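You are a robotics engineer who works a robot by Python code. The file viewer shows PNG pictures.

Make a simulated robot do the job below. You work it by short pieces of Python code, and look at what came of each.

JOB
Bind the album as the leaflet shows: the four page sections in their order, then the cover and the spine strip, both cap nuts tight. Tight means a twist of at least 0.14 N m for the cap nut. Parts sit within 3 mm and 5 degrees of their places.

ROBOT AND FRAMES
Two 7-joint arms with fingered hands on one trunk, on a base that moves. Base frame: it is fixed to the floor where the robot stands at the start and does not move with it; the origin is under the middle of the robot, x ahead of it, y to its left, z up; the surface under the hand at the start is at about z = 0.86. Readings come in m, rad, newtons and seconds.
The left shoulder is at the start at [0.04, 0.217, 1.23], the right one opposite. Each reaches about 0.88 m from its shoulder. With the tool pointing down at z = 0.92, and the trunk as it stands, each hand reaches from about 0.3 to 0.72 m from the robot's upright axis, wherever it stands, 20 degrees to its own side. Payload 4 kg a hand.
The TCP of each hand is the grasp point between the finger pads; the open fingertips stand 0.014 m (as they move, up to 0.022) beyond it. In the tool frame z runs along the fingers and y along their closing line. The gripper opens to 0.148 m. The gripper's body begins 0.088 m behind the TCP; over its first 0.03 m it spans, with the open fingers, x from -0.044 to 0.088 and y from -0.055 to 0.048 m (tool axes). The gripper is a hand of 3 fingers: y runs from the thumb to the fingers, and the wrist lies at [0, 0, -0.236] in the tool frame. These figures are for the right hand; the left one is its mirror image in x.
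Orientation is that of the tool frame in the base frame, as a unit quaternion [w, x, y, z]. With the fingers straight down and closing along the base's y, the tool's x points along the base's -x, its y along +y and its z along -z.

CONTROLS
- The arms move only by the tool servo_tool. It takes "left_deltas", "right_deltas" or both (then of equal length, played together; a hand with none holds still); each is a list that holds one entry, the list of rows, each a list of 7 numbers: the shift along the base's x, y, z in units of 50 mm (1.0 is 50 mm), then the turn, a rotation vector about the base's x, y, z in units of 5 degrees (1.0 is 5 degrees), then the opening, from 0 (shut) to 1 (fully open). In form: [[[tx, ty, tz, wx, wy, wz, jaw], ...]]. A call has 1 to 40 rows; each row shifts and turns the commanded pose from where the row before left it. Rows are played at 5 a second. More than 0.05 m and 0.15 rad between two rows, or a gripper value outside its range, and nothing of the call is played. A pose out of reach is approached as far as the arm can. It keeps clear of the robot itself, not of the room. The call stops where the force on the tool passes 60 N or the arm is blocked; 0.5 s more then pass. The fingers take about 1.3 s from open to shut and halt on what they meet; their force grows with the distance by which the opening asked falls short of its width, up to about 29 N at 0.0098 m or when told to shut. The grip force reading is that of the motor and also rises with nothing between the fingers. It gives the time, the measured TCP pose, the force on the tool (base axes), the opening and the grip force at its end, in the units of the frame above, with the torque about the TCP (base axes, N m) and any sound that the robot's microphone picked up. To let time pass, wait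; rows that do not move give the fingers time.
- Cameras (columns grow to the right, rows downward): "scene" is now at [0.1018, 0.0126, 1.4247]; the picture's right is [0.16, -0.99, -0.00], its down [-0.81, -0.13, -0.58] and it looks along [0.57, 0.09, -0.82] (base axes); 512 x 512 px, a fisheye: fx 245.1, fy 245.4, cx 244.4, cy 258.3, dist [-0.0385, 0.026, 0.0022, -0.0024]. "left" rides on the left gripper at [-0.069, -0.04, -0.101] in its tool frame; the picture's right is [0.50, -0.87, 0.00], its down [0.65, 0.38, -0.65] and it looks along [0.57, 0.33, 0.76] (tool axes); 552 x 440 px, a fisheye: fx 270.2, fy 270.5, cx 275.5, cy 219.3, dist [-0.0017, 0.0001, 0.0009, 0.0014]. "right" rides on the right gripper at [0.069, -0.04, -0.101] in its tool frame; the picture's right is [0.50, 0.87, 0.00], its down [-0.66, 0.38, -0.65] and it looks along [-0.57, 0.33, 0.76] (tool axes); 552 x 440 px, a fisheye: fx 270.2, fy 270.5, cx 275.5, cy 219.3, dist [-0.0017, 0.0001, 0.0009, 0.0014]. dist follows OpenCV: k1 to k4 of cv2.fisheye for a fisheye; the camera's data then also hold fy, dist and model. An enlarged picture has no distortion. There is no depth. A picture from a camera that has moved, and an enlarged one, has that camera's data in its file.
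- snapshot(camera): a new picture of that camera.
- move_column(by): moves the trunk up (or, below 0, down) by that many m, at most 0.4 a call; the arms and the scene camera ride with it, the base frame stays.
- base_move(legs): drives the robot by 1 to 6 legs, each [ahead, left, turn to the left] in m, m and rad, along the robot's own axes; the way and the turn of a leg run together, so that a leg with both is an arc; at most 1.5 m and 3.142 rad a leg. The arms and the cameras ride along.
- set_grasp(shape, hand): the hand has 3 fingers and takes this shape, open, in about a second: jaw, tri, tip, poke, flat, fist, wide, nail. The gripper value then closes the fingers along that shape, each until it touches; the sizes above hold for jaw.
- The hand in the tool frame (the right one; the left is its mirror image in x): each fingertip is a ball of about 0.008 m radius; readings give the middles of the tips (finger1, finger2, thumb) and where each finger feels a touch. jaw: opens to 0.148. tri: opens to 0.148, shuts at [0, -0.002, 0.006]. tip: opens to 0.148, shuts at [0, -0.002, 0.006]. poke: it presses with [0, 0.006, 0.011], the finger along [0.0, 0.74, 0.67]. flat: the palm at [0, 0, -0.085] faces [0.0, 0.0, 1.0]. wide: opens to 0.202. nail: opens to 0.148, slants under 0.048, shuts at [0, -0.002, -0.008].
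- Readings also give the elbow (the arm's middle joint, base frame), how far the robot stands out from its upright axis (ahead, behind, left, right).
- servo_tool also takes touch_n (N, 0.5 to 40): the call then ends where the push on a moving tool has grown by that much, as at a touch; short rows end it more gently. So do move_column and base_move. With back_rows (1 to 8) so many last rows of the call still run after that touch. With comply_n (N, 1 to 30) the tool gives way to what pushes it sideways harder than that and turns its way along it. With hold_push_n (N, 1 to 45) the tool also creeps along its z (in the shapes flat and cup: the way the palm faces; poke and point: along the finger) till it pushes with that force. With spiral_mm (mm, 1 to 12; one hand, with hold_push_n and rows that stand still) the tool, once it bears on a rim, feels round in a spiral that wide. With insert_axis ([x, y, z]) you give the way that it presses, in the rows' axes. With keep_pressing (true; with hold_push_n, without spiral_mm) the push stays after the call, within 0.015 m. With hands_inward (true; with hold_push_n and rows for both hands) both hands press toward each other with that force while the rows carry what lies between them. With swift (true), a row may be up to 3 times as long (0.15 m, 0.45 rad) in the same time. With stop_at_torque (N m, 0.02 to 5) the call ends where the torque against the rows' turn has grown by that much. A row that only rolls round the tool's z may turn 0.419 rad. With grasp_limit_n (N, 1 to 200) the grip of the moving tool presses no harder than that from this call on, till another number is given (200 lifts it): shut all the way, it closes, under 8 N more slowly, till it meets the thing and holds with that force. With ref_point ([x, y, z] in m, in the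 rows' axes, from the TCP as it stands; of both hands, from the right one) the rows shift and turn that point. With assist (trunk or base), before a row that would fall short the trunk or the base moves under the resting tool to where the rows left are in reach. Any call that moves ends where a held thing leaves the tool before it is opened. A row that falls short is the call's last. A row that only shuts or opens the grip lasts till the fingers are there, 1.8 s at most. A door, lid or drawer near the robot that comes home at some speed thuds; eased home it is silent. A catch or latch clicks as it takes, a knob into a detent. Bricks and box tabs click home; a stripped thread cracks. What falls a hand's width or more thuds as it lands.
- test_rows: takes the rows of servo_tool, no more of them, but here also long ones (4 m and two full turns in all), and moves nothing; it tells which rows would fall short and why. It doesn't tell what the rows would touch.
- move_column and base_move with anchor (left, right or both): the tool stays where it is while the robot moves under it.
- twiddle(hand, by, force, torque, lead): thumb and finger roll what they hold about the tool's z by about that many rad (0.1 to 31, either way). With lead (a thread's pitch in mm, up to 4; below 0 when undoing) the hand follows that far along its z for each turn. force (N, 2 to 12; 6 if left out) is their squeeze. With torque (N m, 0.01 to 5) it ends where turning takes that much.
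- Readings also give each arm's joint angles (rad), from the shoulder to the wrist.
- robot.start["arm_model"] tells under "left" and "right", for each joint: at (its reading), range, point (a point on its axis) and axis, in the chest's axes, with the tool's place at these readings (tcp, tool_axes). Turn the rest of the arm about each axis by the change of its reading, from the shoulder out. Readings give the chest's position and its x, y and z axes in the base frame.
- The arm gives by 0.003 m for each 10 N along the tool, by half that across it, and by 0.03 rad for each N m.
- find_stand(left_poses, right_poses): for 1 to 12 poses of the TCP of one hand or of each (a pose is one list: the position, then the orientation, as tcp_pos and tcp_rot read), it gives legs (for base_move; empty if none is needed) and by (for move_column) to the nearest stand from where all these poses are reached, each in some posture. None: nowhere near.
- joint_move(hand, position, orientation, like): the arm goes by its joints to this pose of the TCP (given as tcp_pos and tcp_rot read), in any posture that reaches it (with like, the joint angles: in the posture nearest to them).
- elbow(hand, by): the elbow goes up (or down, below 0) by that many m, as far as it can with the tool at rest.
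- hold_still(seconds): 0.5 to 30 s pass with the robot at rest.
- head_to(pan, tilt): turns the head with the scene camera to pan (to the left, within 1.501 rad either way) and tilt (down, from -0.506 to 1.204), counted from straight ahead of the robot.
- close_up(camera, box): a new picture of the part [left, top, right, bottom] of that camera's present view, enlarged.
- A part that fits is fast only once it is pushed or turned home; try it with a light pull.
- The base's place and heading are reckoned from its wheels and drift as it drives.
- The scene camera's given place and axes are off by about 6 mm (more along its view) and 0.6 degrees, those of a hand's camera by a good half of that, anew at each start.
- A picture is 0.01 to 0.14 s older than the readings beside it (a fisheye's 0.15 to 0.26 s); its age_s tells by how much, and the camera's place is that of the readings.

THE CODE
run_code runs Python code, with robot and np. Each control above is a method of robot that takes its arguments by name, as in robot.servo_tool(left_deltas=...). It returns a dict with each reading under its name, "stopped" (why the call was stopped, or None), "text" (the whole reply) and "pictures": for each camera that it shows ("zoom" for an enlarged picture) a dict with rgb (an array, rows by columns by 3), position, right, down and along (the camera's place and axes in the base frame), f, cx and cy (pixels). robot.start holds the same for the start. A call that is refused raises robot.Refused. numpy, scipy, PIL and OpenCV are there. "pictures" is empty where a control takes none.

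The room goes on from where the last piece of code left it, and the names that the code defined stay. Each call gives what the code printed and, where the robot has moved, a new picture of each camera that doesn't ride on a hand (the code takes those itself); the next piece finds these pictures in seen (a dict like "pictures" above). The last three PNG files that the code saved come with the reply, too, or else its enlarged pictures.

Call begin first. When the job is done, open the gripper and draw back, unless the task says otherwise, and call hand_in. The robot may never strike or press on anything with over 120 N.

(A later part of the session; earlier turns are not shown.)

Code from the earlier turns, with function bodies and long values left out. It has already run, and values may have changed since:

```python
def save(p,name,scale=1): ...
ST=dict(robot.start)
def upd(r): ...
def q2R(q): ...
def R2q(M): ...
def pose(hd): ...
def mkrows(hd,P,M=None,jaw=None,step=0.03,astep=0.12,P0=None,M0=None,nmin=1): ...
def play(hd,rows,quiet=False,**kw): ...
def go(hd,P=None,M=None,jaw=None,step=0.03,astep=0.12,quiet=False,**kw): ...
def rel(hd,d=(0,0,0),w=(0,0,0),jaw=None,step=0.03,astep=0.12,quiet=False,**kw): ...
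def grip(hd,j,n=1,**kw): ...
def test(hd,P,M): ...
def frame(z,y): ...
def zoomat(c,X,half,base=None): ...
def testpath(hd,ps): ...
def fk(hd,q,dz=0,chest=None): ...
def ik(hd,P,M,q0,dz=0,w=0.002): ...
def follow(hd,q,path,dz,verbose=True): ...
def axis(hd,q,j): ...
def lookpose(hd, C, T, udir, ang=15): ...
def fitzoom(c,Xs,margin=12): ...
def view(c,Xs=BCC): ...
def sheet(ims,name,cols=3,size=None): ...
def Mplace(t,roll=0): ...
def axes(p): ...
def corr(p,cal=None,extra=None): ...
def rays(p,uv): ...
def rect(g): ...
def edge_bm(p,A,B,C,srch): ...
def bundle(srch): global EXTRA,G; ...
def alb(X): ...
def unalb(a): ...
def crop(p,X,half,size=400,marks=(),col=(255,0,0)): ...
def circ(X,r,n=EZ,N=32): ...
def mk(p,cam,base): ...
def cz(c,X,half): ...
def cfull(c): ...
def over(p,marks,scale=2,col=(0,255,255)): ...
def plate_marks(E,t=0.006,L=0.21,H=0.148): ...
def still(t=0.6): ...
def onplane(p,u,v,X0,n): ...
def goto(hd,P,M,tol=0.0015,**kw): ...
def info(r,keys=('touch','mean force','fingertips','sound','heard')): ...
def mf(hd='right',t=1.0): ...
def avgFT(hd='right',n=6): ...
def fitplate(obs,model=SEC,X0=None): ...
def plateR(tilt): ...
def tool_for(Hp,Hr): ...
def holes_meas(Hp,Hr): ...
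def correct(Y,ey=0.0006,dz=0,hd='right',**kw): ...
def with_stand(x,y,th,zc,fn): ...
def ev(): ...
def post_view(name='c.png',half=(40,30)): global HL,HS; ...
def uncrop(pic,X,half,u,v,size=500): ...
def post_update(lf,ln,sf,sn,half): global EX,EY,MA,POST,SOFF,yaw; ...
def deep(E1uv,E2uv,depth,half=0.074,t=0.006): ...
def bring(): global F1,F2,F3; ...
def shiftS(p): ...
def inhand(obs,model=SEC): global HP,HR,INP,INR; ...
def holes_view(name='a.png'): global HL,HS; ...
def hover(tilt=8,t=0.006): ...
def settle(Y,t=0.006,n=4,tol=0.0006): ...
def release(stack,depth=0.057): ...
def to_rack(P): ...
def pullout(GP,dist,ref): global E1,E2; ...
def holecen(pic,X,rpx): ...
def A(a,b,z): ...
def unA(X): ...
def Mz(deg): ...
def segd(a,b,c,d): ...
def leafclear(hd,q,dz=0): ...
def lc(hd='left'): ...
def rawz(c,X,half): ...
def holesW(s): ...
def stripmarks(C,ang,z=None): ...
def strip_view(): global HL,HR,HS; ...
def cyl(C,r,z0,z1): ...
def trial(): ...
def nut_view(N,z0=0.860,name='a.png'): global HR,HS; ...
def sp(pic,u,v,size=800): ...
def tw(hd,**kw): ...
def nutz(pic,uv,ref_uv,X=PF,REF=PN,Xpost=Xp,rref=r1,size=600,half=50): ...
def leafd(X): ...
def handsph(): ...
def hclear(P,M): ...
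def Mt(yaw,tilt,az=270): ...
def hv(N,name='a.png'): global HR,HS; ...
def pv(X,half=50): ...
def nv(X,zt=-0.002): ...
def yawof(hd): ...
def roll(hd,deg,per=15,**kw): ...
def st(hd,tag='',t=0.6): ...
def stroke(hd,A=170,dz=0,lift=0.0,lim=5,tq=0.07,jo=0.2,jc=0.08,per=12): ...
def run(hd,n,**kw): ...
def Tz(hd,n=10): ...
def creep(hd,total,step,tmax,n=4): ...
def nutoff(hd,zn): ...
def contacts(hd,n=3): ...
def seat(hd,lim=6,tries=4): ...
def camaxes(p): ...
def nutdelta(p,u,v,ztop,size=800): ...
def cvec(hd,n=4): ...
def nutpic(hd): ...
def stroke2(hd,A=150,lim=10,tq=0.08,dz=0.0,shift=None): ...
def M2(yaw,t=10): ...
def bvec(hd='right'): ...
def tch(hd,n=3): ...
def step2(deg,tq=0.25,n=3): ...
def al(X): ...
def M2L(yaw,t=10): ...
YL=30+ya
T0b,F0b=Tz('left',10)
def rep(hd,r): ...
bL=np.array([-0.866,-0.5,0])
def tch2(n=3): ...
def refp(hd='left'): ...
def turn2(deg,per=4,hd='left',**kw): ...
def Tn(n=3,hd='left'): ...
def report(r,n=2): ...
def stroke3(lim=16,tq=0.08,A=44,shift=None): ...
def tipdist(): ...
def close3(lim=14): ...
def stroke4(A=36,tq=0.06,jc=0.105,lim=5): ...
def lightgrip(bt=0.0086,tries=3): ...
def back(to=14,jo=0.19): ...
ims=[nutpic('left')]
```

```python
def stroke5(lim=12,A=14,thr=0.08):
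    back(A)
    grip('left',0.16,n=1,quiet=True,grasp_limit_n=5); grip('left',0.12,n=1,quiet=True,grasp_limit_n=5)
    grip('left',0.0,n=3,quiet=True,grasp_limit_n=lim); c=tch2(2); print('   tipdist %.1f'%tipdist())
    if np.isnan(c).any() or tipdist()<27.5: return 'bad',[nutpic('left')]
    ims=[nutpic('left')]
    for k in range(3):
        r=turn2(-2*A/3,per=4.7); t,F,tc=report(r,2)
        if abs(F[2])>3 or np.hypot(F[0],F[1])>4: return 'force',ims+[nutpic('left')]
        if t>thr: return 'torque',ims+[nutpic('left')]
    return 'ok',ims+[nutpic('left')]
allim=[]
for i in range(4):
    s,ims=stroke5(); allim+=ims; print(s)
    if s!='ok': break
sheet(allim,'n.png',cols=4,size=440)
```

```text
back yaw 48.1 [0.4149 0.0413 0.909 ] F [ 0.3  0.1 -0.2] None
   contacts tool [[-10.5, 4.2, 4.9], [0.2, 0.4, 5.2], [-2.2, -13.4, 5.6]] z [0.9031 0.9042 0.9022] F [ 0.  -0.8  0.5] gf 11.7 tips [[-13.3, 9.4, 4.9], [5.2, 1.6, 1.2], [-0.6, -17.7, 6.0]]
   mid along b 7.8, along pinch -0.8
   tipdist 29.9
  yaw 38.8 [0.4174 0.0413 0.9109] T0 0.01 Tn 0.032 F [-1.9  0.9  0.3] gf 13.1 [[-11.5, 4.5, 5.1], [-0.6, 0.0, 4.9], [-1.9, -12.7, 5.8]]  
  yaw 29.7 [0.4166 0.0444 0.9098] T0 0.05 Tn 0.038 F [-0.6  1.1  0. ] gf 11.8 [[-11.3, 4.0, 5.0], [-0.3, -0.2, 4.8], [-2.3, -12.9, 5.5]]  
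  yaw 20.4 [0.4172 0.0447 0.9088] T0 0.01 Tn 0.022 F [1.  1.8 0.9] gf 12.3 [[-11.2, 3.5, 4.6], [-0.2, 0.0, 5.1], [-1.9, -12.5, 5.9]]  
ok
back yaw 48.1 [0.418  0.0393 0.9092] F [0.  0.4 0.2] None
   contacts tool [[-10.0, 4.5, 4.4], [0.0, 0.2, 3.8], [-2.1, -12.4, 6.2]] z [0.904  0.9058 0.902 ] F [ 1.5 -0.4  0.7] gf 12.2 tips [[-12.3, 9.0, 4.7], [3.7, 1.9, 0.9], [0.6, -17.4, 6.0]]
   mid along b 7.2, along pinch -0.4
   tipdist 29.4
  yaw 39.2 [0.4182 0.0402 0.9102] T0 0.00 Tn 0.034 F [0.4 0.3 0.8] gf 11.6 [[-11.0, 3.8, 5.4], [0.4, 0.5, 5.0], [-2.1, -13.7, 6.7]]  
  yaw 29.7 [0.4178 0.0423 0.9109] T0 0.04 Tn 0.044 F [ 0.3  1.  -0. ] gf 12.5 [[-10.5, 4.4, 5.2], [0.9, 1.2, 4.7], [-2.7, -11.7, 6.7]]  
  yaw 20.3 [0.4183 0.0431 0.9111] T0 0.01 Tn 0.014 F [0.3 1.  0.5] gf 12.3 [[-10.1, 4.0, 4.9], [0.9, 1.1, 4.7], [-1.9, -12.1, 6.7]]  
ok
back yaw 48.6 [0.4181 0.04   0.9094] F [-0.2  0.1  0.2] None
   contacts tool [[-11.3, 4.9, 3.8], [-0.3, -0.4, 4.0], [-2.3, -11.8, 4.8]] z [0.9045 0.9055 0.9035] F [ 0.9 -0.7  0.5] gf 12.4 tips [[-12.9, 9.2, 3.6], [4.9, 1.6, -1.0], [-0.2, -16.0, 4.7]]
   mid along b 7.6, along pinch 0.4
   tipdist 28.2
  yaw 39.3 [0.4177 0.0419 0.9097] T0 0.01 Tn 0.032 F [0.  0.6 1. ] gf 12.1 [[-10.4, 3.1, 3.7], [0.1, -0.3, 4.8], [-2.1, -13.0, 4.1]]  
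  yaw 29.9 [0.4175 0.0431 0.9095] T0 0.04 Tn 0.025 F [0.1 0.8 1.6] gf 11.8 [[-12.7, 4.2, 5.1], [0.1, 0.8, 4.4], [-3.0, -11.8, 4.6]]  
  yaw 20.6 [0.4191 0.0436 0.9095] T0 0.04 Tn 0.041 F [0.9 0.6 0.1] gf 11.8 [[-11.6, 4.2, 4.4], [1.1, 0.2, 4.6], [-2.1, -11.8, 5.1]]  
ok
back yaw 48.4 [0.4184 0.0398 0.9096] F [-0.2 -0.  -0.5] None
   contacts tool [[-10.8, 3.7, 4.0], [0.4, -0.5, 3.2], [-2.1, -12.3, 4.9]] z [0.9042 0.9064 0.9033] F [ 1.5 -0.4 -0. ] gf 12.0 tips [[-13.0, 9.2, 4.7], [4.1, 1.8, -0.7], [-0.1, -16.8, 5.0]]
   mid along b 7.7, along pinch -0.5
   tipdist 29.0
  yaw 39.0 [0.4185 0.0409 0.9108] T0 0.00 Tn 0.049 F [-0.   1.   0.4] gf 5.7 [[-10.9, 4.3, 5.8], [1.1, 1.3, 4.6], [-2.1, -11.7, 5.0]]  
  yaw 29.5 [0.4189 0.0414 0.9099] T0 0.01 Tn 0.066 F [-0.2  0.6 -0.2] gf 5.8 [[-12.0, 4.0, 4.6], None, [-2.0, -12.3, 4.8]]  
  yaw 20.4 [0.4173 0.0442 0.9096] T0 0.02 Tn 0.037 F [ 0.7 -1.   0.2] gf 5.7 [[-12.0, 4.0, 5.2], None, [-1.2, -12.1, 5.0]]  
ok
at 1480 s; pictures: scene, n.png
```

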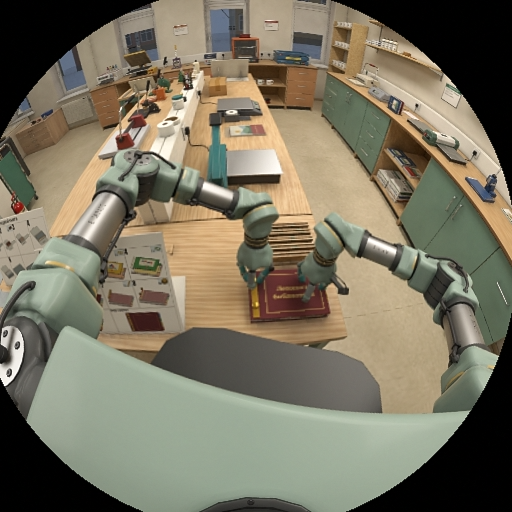

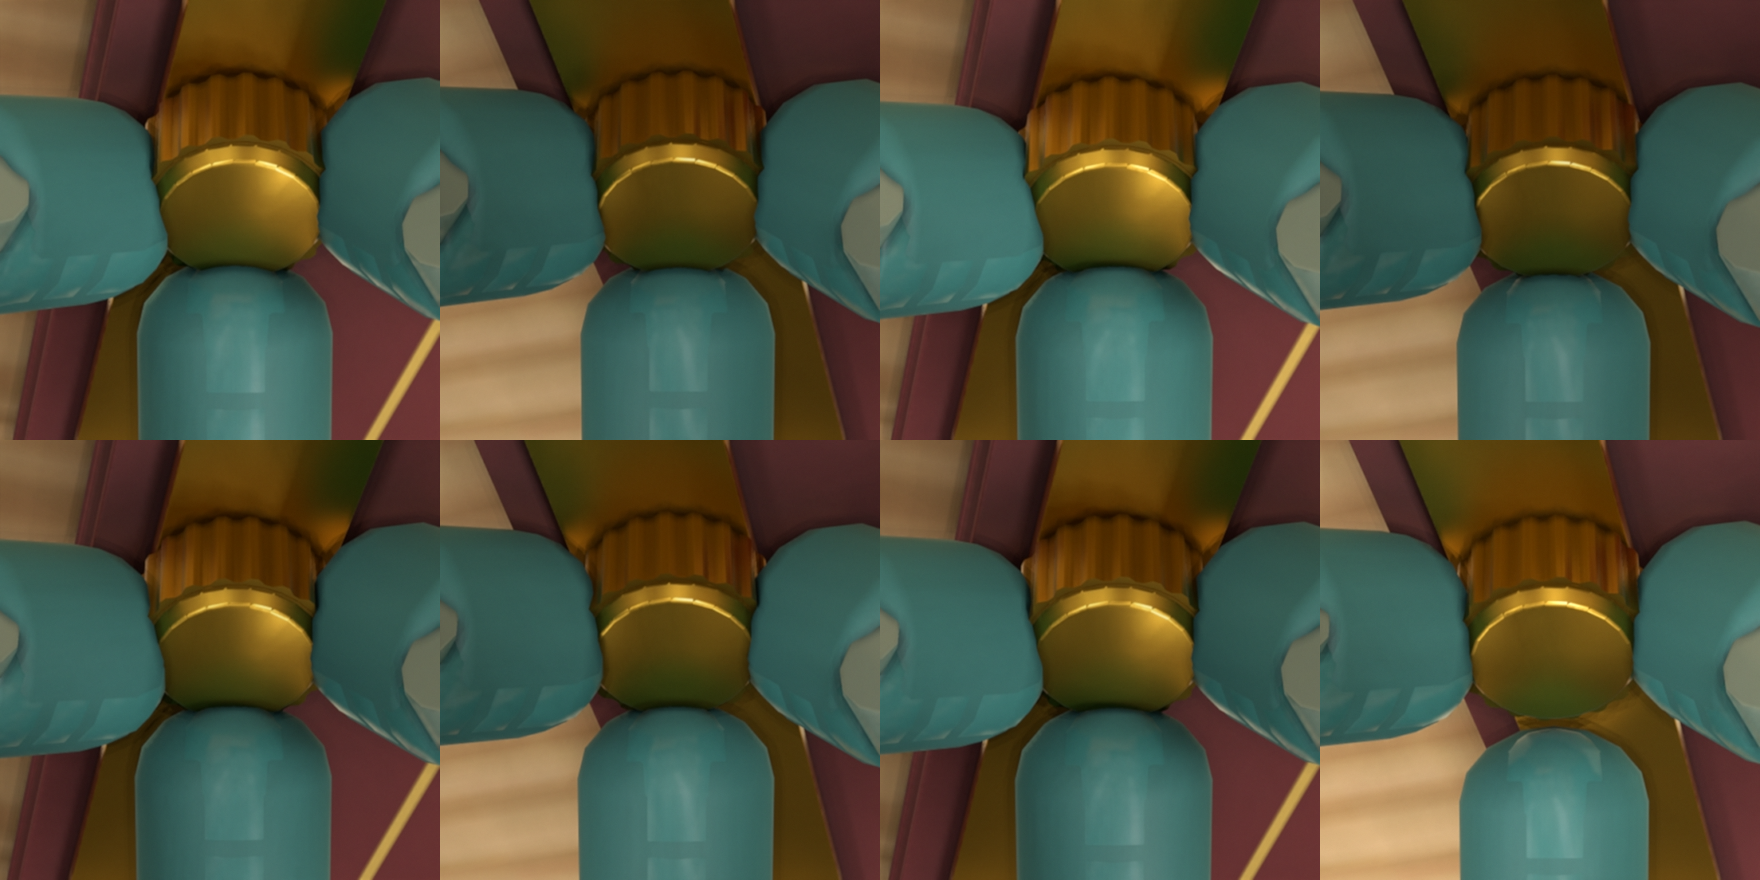

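```python
def teeth(im,y0=112,y1=150):
    g=im.astype(float).mean(2); H=im.shape[0]; s=H/552
    p=g[int(y0*s):int(y1*s)].mean(0); from scipy.ndimage import gaussian_filter1d as gf
    d=gf(p,2*s)-gf(p,12*s); xs=[x/s for x in range(int(225*s),int(375*s)) if d[x]<d[x-1] and d[x]<=d[x+1] and d[x]<-0.8]
    return [int(x) for x in xs]
print(allim[0].shape)
for im in allim: print(teeth(im,125,165))
allim=[]
for i in range(4):
    s,ims=stroke5(); allim+=ims; print(s,[teeth(im,125,165) for im in ims])
    if s!='ok': break
sheet(allim,'n.png',cols=4,size=440)
```

```text
(552, 552, 3)
[247, 285, 324, 367]
[250, 297, 323, 337, 365]
[228, 261, 301, 345]
[232, 268, 276, 306, 312, 342, 348]
[252, 291, 332, 336, 372]
[262, 306, 333, 342, 373]
[242, 279, 319, 325, 362]
[240, 286, 313, 326, 355]
back yaw 48.4 [0.4175 0.0407 0.9104] F [-0.2  0.2 -0.1] None
   contacts tool [[-11.8, 4.2, 5.9], [0.3, 1.1, 5.9], [-2.2, -12.9, 5.2]] z [0.9033 0.905  0.904 ] F [0.8 0.4 0.3] gf 8.8 tips [[-13.7, 9.2, 7.0], [5.0, 3.0, 1.7], [-0.2, -18.0, 5.7]]
   mid along b 8.3, along pinch -0.3
   tipdist 30.4
  yaw 39.2 [0.4179 0.0422 0.9117] T0 0.04 Tn 0.022 F [0.7 0.5 0.6] gf 8.8 [[-12.6, 4.5, 5.2], [0.8, 1.3, 6.2], [-1.9, -11.3, 6.0]]  
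  yaw 29.5 [0.4196 0.0432 0.9106] T0 -0.01 Tn 0.036 F [0.6 0.7 0.2] gf 8.7 [[-12.2, 4.0, 5.2], [0.9, 2.5, 5.7], [-1.5, -11.6, 5.0]]  
  yaw 20.2 [0.4164 0.044  0.9096] T0 0.01 Tn 0.050 F [1.  0.7 0.3] gf 8.4 [[-12.4, 4.2, 4.9], [1.4, 0.7, 5.9], [-2.2, -12.4, 4.6]]  
ok [[231, 264, 304, 347], [228, 271, 302, 308, 337, 343]]
back yaw 48.6 [0.4188 0.0398 0.9099] F [-0.4 -0.1  0.1] None
   contacts tool [[-11.4, 4.2, 5.2], [2.3, 2.0, 5.1], [-2.3, -12.4, 5.7]] z [0.9034 0.9055 0.9029] F [1.6 0.6 0.3] gf 7.9 tips [[-13.8, 9.6, 5.5], [7.3, 3.8, 1.9], [-0.7, -18.3, 4.2]]
   mid along b 8.0, along pinch -0.1
   tipdist 30.8
  yaw 39.4 [0.4176 0.0417 0.9106] T0 0.03 Tn 0.027 F [0.2 0.5 0.1] gf 5.0 [[-12.5, 3.7, 5.6], [1.8, 2.3, 5.6], [-1.7, -13.8, 5.4]]  
  yaw 30.0 [0.4168 0.0426 0.9088] T0 0.02 Tn 0.016 F [ 0.6 -0.   0. ] gf 5.1 [[-11.8, 4.4, 5.4], None, [-1.4, -12.4, 5.3]]  
  yaw 20.6 [0.4185 0.043  0.9102] T0 0.03 Tn 0.048 F [0.9 1.  0.3] gf 5.3 [[-12.5, 4.8, 4.8], None, [-1.7, -12.9, 5.3]]  
ok [[252, 290, 333, 370], [254, 297, 326, 366]]
back yaw 48.2 [0.4182 0.04   0.9089] F [ 0.2 -0.   0.1] None
   contacts tool [[-11.0, 4.6, 4.9], [2.0, 1.8, 5.5], [-2.0, -12.4, 6.0]] z [0.903  0.9042 0.9019] F [-0.1  0.7  0.9] gf 8.6 tips [[-12.7, 9.7, 5.4], [7.2, 3.9, 2.3], [0.6, -16.9, 5.7]]
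   mid along b 7.5, along pinch -0.2
   tipdist 29.7
  yaw 39.5 [0.4174 0.0401 0.9098] T0 0.02 Tn 0.011 F [ 0.1 -0.7  0.6] gf 5.2 [[-10.5, 3.9, 5.0], [0.6, 2.0, 4.9], [-1.6, -13.7, 5.1]]  
  yaw 30.1 [0.4173 0.0427 0.9098] T0 0.03 Tn 0.032 F [ 0.1 -1.6 -0.1] gf 5.6 [[-11.3, 3.7, 4.8], None, [-2.7, -12.5, 6.0]]  
  yaw 20.7 [0.4172 0.0436 0.91  ] T0 0.02 Tn 0.051 F [-0.2  0.1  0.7] gf 5.3 [[-12.4, 3.8, 4.5], None, [-1.0, -11.7, 6.0]]  
ok [[242, 277, 315, 322, 357], [243, 287, 315, 326, 357]]
back yaw 48.2 [0.4181 0.0401 0.9099] F [-0.3  0.2 -0.2] None
   contacts tool [[-10.9, 3.9, 4.5], [1.7, 1.7, 5.8], [-2.6, -12.5, 6.0]] z [0.9043 0.9048 0.9026] F [0.7 0.3 0.6] gf 8.2 tips [[-12.9, 8.5, 4.9], [6.4, 3.9, 1.4], [-0.1, -17.2, 4.5]]
   mid along b 8.0, along pinch -0.4
   tipdist 28.7
  yaw 39.2 [0.4183 0.0412 0.9096] T0 0.02 Tn 0.048 F [0.2 0.4 0.4] gf 5.3 [[-11.0, 3.7, 5.2], [2.6, 1.2, 6.1], [-1.9, -13.6, 6.1]]  
  yaw 29.6 [0.4175 0.0431 0.9096] T0 0.05 Tn 0.047 F [-0.3  0.6  0.5] gf 12.0 [[-11.6, 4.7, 4.8], None, [-2.2, -11.5, 5.0]]  
  yaw 20.1 [0.417  0.0441 0.9095] T0 0.03 Tn 0.061 F [0.2 0.7 0.4] gf 12.3 [[-11.9, 3.4, 4.6], [0.7, 1.1, 5.7], [-1.4, -12.6, 5.4]]  
ok [[230, 264, 303, 346], [230, 269, 305, 312, 339, 346]]
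at 1533 s; pictures: scene, n.png
```

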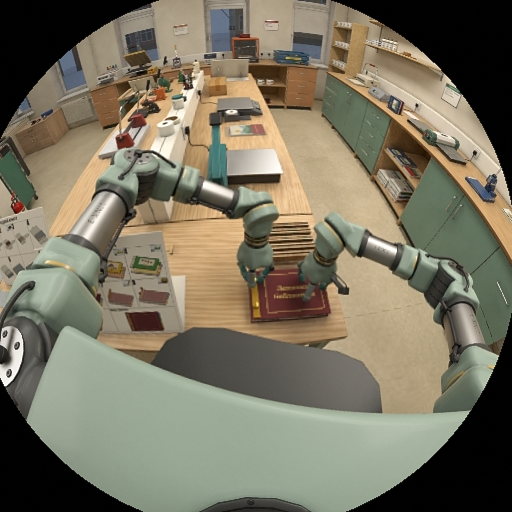

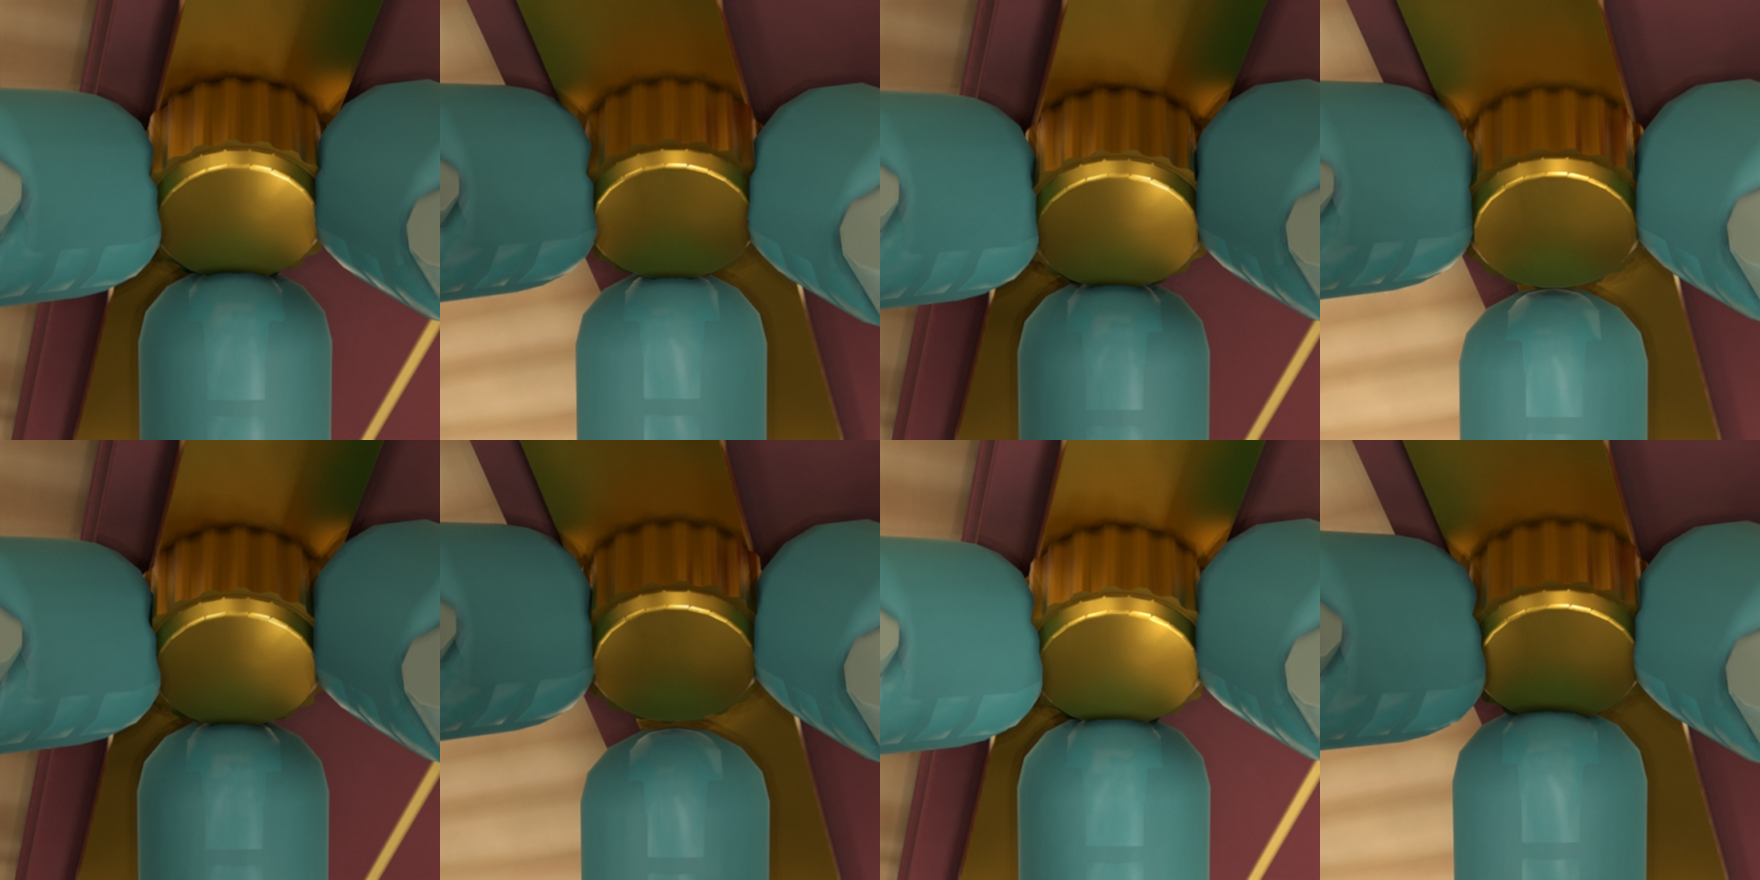

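```python
allim=[]
for i in range(4):
    s,ims=stroke5(lim=14,thr=0.09); allim+=ims; print(s,[teeth(im,125,165) for im in ims])
    if s!='ok': break
sheet(allim,'n.png',cols=4,size=440)
```

```text
back yaw 48.6 [0.4178 0.0407 0.9099] F [ 0.3  0.  -0.2] None
   contacts tool [[-11.2, 4.0, 4.6], [1.5, 0.9, 5.3], [-2.3, -13.0, 5.1]] z [0.9046 0.9056 0.904 ] F [0.  0.9 1.4] gf 13.9 tips [[-11.0, 8.3, 4.6], [3.3, 3.1, 0.8], [0.0, -17.9, 5.3]]
   mid along b 8.1, along pinch -0.5
   tipdist 28.4
  yaw 39.6 [0.4188 0.0416 0.9099] T0 0.05 Tn 0.061 F [0.4 1.4 0.1] gf 14.6 [[-10.9, 4.2, 4.8], [1.8, 0.4, 5.7], [-2.3, -13.1, 4.5]]  
  yaw 30.1 [0.4187 0.043  0.9094] T0 0.06 Tn 0.087 F [0.5 1.3 0.3] gf 13.6 [[-11.0, 4.3, 4.9], [2.2, 1.3, 6.2], [-2.1, -13.0, 5.2]]  
  yaw 20.7 [0.4175 0.0434 0.9095] T0 0.05 Tn 0.089 F [0.8 1.6 0.4] gf 13.7 [[-10.9, 4.4, 5.5], [1.5, 0.8, 6.6], [-2.4, -13.0, 4.3]]  
ok [[255, 291, 331, 372], [254, 296, 325, 366]]
back yaw 48.7 [0.418  0.0397 0.9104] F [ 0.4  0.1 -0.2] None
   contacts tool [[-11.5, 4.2, 4.7], [3.3, 0.8, 6.0], [-2.3, -12.0, 5.1]] z [0.9048 0.9056 0.9044] F [1.7 0.8 0.7] gf 10.0 tips [[-13.6, 8.6, 4.3], [4.5, 2.5, -0.1], [-0.1, -18.3, 5.0]]
   mid along b 8.0, along pinch 0.0
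   tipdist 30.1
  yaw 39.3 [0.419  0.0426 0.9096] T0 0.03 Tn 0.092 F [ 2.6  0.9 -0.2] gf 14.2 [[-10.6, 3.9, 5.2], [2.4, 0.2, 6.3], [-1.8, -12.8, 4.7]]  
torque [[236, 271, 309, 316, 351], [254, 291, 298, 329, 369]]
at 1555 s; pictures: scene, n.png
```

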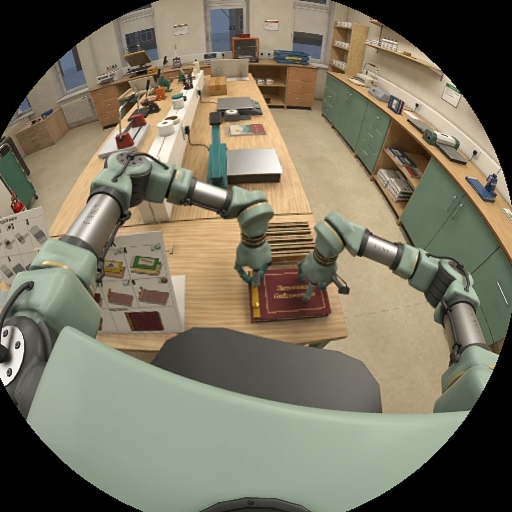

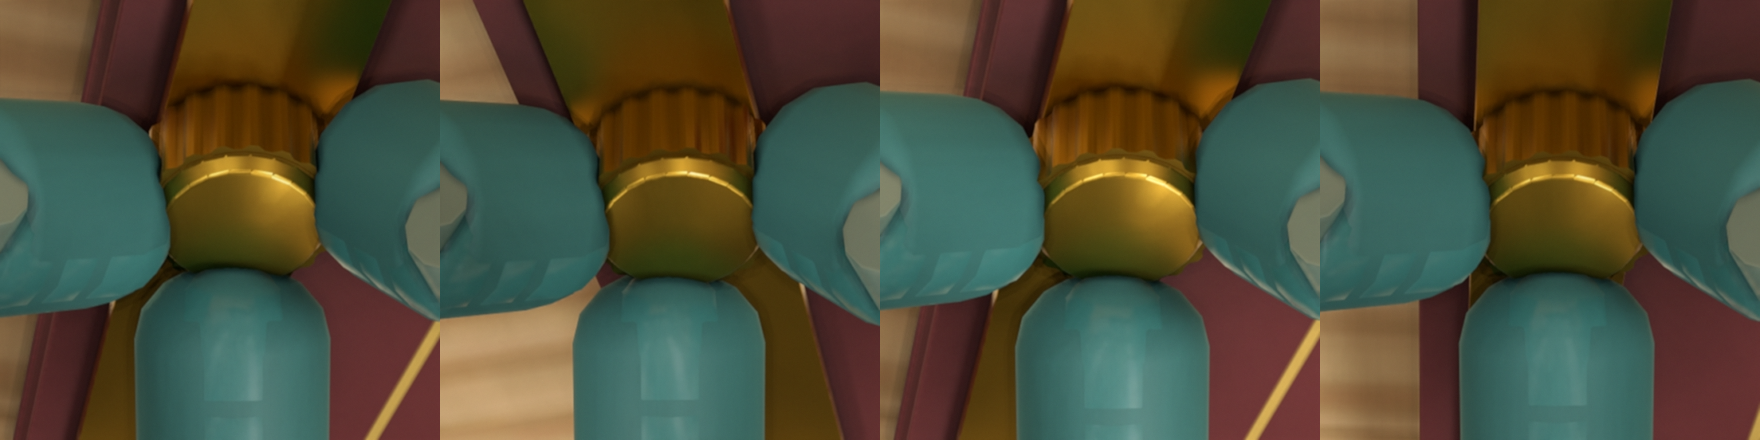

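```python
grip('left',0.0,n=3,quiet=True,grasp_limit_n=20); c=tch2(2); print(tipdist())
ims=[nutpic('left')]; print(teeth(ims[-1],125,165))
for k in range(6):
    r=turn2(-3,per=3); t,F,tc=report(r,3); ims.append(nutpic('left')); print(teeth(ims[-1],125,165),'%.1f'%tipdist())
    if abs(F[2])>3.5 or t>0.2 or tipdist()<26: break
sheet(ims,'n.png',cols=4,size=440)
```

```text
contacts tool [[-10.1, 3.6, 4.6], [2.1, 0.2, 6.8], [-1.2, -13.0, 5.2]] z [0.9039 0.9034 0.9034] F [2.5 0.7 0.3] gf 19.6 tips [[-13.4, 8.8, 4.1], [5.9, 3.2, 1.2], [-0.8, -16.8, 4.5]]
   mid along b 7.2, along pinch -1.3
28.53559181092973
[253, 290, 298, 329, 332, 369]
  yaw 36.6 [0.4186 0.043  0.9097] T0 0.04 Tn 0.088 F [3.4 1.2 0.2] gf 20.3 [[-9.7, 4.4, 4.9], [1.6, -0.2, 6.4], [-1.0, -13.7, 5.2]]  
[229, 263, 301, 307, 343] 27.3
  yaw 33.6 [0.4172 0.0428 0.9109] T0 0.05 Tn 0.083 F [3.9 0.9 1. ] gf 20.0 [[-10.5, 3.9, 4.4], [2.0, 0.0, 5.6], [-0.6, -12.9, 5.0]]  
[230, 263, 300, 342] 26.5
  yaw 30.6 [0.4173 0.0431 0.9109] T0 0.07 Tn 0.087 F [3.6 0.1 0.9] gf 20.0 [[-9.9, 3.9, 5.2], [3.3, -0.3, 6.6], [-1.1, -13.5, 5.5]]  
[230, 264, 300, 342] 26.5
  yaw 27.4 [0.4181 0.0433 0.91  ] T0 0.10 Tn 0.095 F [3.5 0.6 0.4] gf 20.1 [[-10.3, 3.8, 4.9], [2.8, 0.4, 5.5], [-1.1, -13.6, 4.1]]  
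[227, 262, 298, 339, 374] 27.9
  yaw 24.5 [0.4183 0.0434 0.91  ] T0 0.09 Tn 0.067 F [ 3.8  0.2 -0. ] gf 20.4 [[-10.2, 4.2, 4.3], [3.3, 0.7, 5.9], [-1.0, -12.3, 4.8]]  
[259, 298, 335, 370] 27.7
  yaw 21.5 [0.4187 0.0419 0.912 ] T0 0.00 Tn 0.013 F [ 2.7 -0.7  6.9] gf 20.2 [[-11.1, 3.2, 11.4], [5.4, 1.4, 9.5], [-3.7, -10.7, 7.9]]  
[245, 282, 316, 355] 21.4
at 1570 s; pictures: scene, n.png
```

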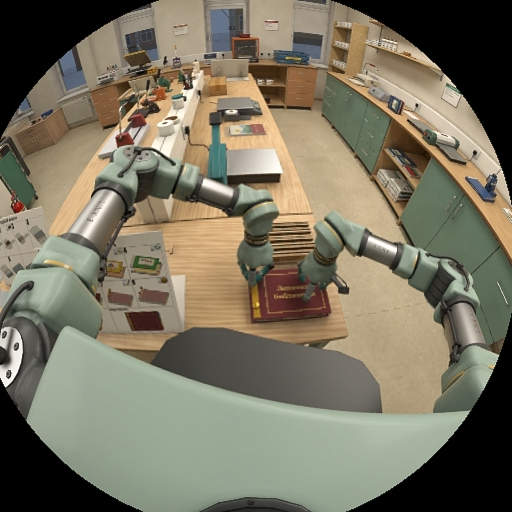

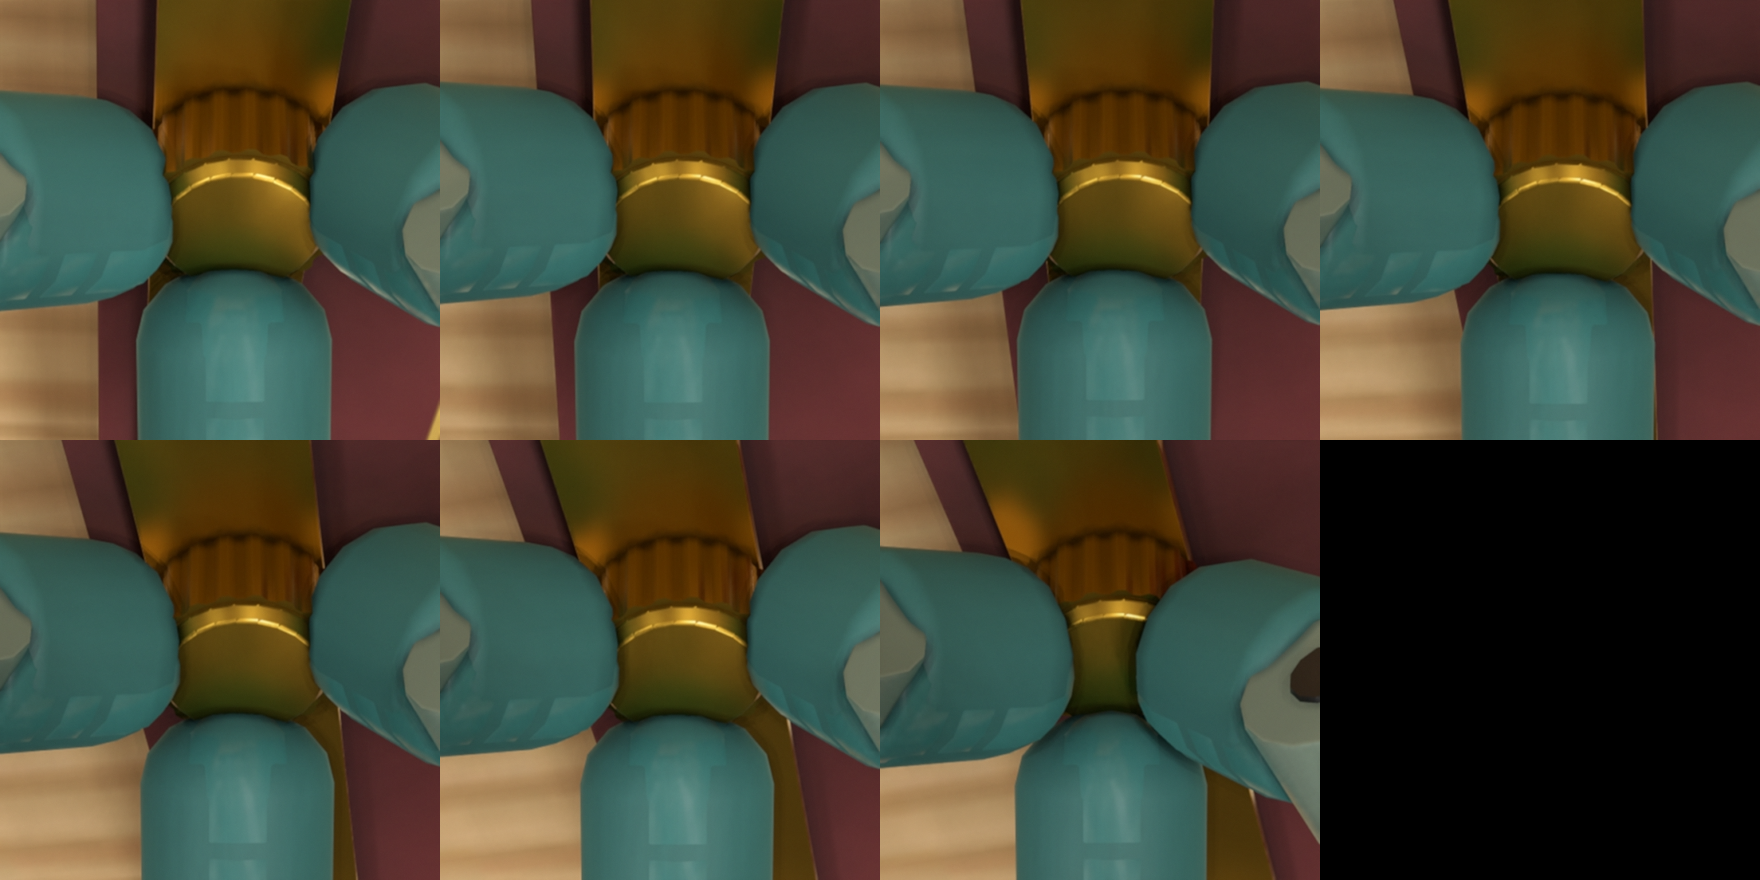

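```python
rel('left',(0,0,0.004),quiet=True); grip('left',0.20,n=1,quiet=True)
r=turn2(YL+10-yawof('left'),per=6); st('left','up')
def lower(maxn=16,dz=0.0005,thr=0.9):
    for k in range(maxn):
        r=rel('left',(0,0,-dz),quiet=True); T,F=Tz('left',1)
        if F[2]-F0b[2]>thr:
            print('touch after',k+1,pose('left')[0].round(4),F.round(1),ST.get('left_touch')); return True
    print('no touch',pose('left')[0]); return False
lower()
save(nutpic('left'),'n.png')
```

```text
up p [0.4183 0.041  0.9145] yaw 44.2 F [0.07, 0.04, -0.05] Tz 0.01 w 0.0302 gf 0.1 touch None j7 0.269 
touch after 10 [0.4177 0.0402 0.9094] [ 0.  -0.1  1.3] [None, None, [-0.0049, -0.024, 0.015]]
at 1586 s; pictures: scene, n.png
```

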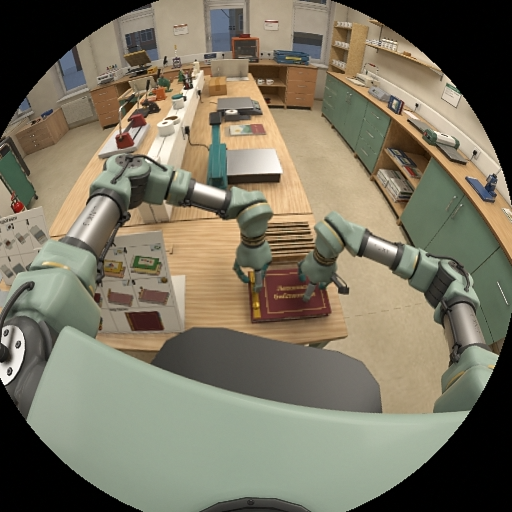

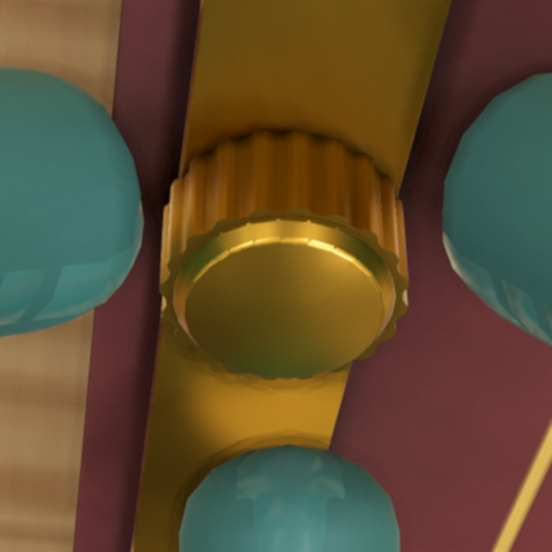

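```python
def scal(im):
    # row of the dark scalloped line at the nut's base, and nut's centre column
    g=im.astype(float).mean(2); from scipy.ndimage import gaussian_filter1d as gf
    p=gf(g[:,265:325].mean(1),1.5); d=p-gf(p,12); y=40+int(np.argmin(d[40:175])); return y
print(scal(nutpic('left')))
r=turn2(6,per=6)
M=pose('left')[1]; b=M@bL; b[2]=0; b/=np.linalg.norm(b)
rel('left',-0.0024*b+np.array([0,0,0.0002]),quiet=True); st('left')
im0=nutpic('left'); print(scal(im0))
grip('left',0.16,n=1,quiet=True,grasp_limit_n=5); grip('left',0.12,n=1,quiet=True,grasp_limit_n=5); c=tch2(3); print(tipdist())
im1=nutpic('left'); print(scal(im1),teeth(im1,115,155))
sheet([im0,im1],'n.png',cols=2)
```

```text
132
 p [0.4165 0.04   0.9106] yaw 50.4 F [0.15, 0.14, 1.0] Tz 0.0 w 0.0304 gf 0.1 touch [None, None, (25.0, 15.4)] j7 0.389 
113
   contacts tool [[-12.0, 3.9, 5.7], [nan, nan, nan], [-3.3, -12.8, 5.0]] z [0.9036    nan 0.9041] F [1.  1.1 0.9] gf 3.3 tips [[-15.6, 9.1, 4.8], [11.8, 6.8, 3.4], [0.2, -19.0, 5.4]]
   mid along b 8.8, along pinch -0.0
32.24298373289916
115 [228, 262, 299, 338, 374]
at 1592 s; pictures: scene, n.png
```

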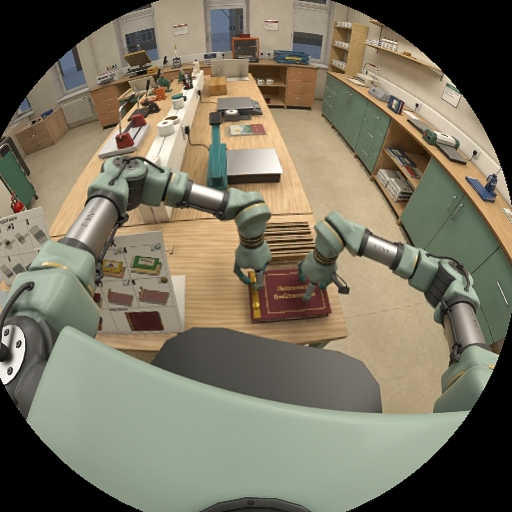

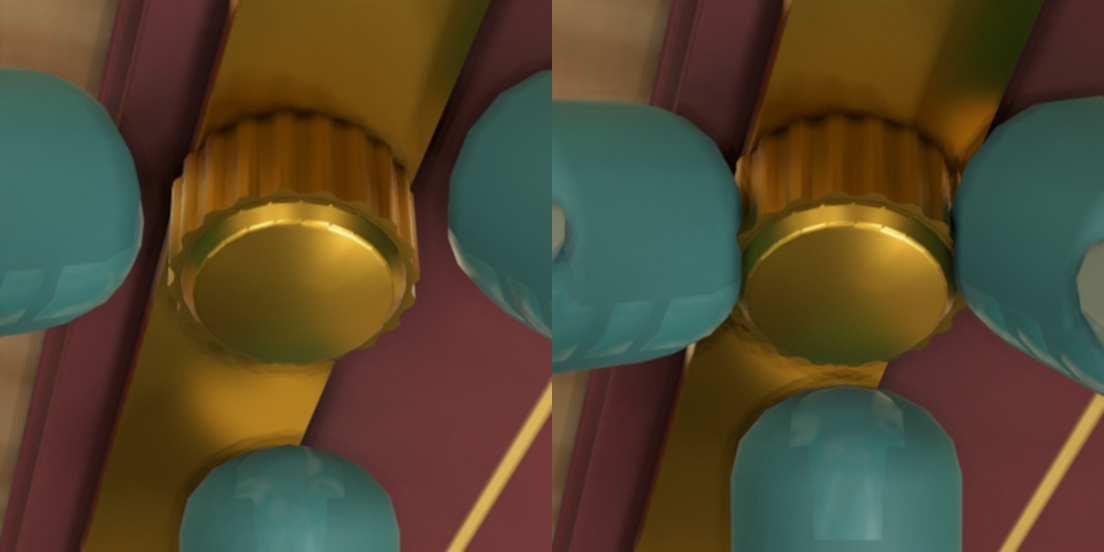

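```python
def hard(lim=20,n=4,deg=7.5,tmax=0.22):
    grip('left',0.0,n=2,quiet=True,grasp_limit_n=10)
    r=grip('left',0.0,n=3,quiet=True,grasp_limit_n=lim); print('gf',ST['left_finger_force'],'td %.1f'%tipdist(),ST['left_force'] if 'left_force' in ST else '')
    ims=[nutpic('left')]; print('   ',scal(ims[-1]),teeth(ims[-1],scal(ims[-1])+12,scal(ims[-1])+50)); out=[]
    for k in range(n):
        r=turn2(-deg,per=deg/2); t,F,tc=report(r,1); ims.append(nutpic('left')); y=scal(ims[-1]); print('   ',y,teeth(ims[-1],y+12,y+50),'td %.1f'%tipdist()); out.append(t)
        if abs(F[2])>4 or t>tmax or tipdist()<25.5: break
    return ims,out
ims,out=hard()
if tipdist()<25.5: rel('left',(0,0,0.003),quiet=True)
grip('left',0.19,n=1,quiet=True); st('left'); ims.append(nutpic('left'))
sheet(ims,'n.png',cols=4,size=440)
```

```text
gf 13.7 td 28.8 [0.0, 0.7, 0.9]
    115 [257, 295, 302, 338, 372]
  yaw 42.7 [0.4154 0.0418 0.9091] T0 0.03 Tn 0.052 F [-0.   1.3  1. ] gf 16.3 [[-11.2, 5.3, 4.1], [1.3, 1.6, 4.1], [-2.2, -12.0, 5.0]]  
    111 [242, 279, 287, 322, 359] td 28.8
  yaw 35.5 [0.4153 0.0423 0.9088] T0 0.08 Tn 0.087 F [-0.4  0.4  1.8] gf 20.3 [[-10.3, 4.5, 4.0], [1.2, 2.4, 6.9], [-1.6, -12.5, 4.2]]  
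    111 [234, 270, 279, 309, 350] td 27.4
  yaw 27.8 [0.416  0.0419 0.9098] T0 0.08 Tn 0.095 F [0.6 0.8 0.8] gf 19.9 [[-10.3, 4.9, 3.5], [2.1, 1.9, 5.9], [-2.5, -11.8, 5.0]]  
    110 [234, 273, 309, 350] td 27.4
  yaw 20.4 [0.4154 0.043  0.9094] T0 0.12 Tn 0.093 F [0.7 1.1 0.6] gf 20.2 [[-10.7, 5.3, 4.8], [2.7, 2.2, 5.9], [-1.9, -12.7, 4.3]]  
    113 [233, 270, 276, 306, 347] td 27.4
 p [0.4152 0.0426 0.9091] yaw 20.3 F [0.0, 0.51, 0.05] Tz 0.0 w 0.0261 gf 0.1 touch [(13.7, 3.8), None, (11.9, 5.2)] j7 -0.136
at 1601 s; pictures: scene, n.png
```

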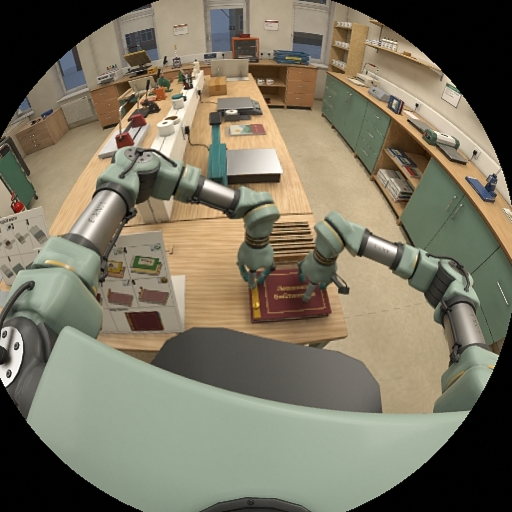

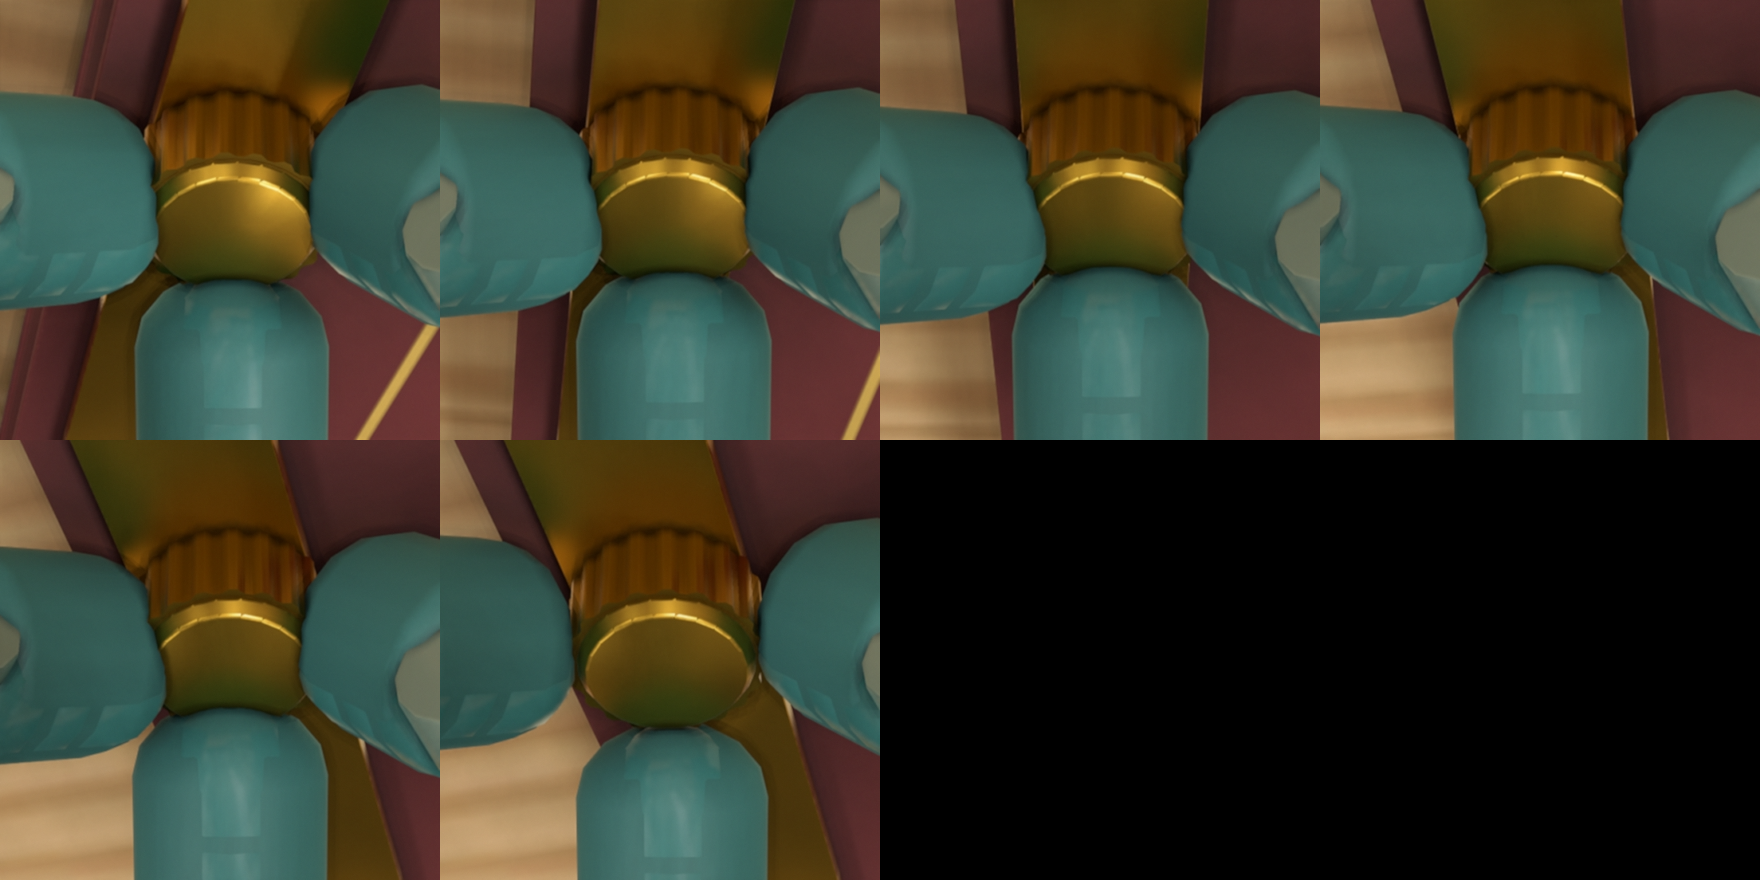

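```python
def setup(to=17,ytar=112,xtar=None):
    grip('left',0.21,n=1,quiet=True)
    r=turn2(YL+to-yawof('left'),per=6); T,F=Tz('left',1); im=nutpic('left'); y=scal(im)
    print('setup yaw %.1f'%yawof('left'),pose('left')[0].round(4),'F',F.round(1),'scal',y)
    if abs(y-ytar)>8:
        M=pose('left')[1]; b=M@bL; b[2]=0; b/=np.linalg.norm(b); d=np.clip((y-ytar)/9,-2,2)*1e-3
        rel('left',-d*b,quiet=True); print('   corrected',d,scal(nutpic('left')))
    grip('left',0.16,n=1,quiet=True,grasp_limit_n=5); grip('left',0.12,n=1,quiet=True,grasp_limit_n=5)
def hard(lim=22,n=4,deg=8.5,tmax=0.22):
    grip('left',0.0,n=2,quiet=True,grasp_limit_n=11)
    for k in range(3):
        r=grip('left',0.0,n=3,quiet=True,grasp_limit_n=lim)
        if ST['left_finger_force']>lim-2: break
    print('gf',ST['left_finger_force'],'td %.1f'%tipdist(),ST['left_force'])
    ims=[nutpic('left')]; y=scal(ims[-1]); print('   ',y,teeth(ims[-1],y+12,y+50)); out=[]
    if tipdist()<25.5: return ims,out
    for k in range(n):
        r=turn2(-deg,per=deg/2); t,F,tc=report(r,1); ims.append(nutpic('left')); y=scal(ims[-1]); print('   ',y,teeth(ims[-1],y+12,y+50),'td %.1f'%tipdist()); out.append(t)
        if abs(F[2])>4 or t>tmax or tipdist()<25.5: break
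    return ims,out
def release():
    bad=tipdist()<25.5
    if bad: rel('left',(0,0,0.003),quiet=True)
    grip('left',0.21,n=1,quiet=True); return bad
allim=[]
for i in range(2):
    setup(); ims,out=hard(); allim+=[ims[0],ims[-1]]
    if release(): print('slipped'); break
    if max(out)>0.2: break
sheet(allim,'n.png',cols=4,size=440)
```

```text
setup yaw 51.4 [0.4154 0.039  0.9088] F [ 0.1  0.5 -0.1] scal 109
gf 22.9 td 18.6 [-2.7, -4.8, 2.3]
    157 [236, 263, 288, 344, 363]
slipped
at 1611 s; pictures: scene, n.png
```

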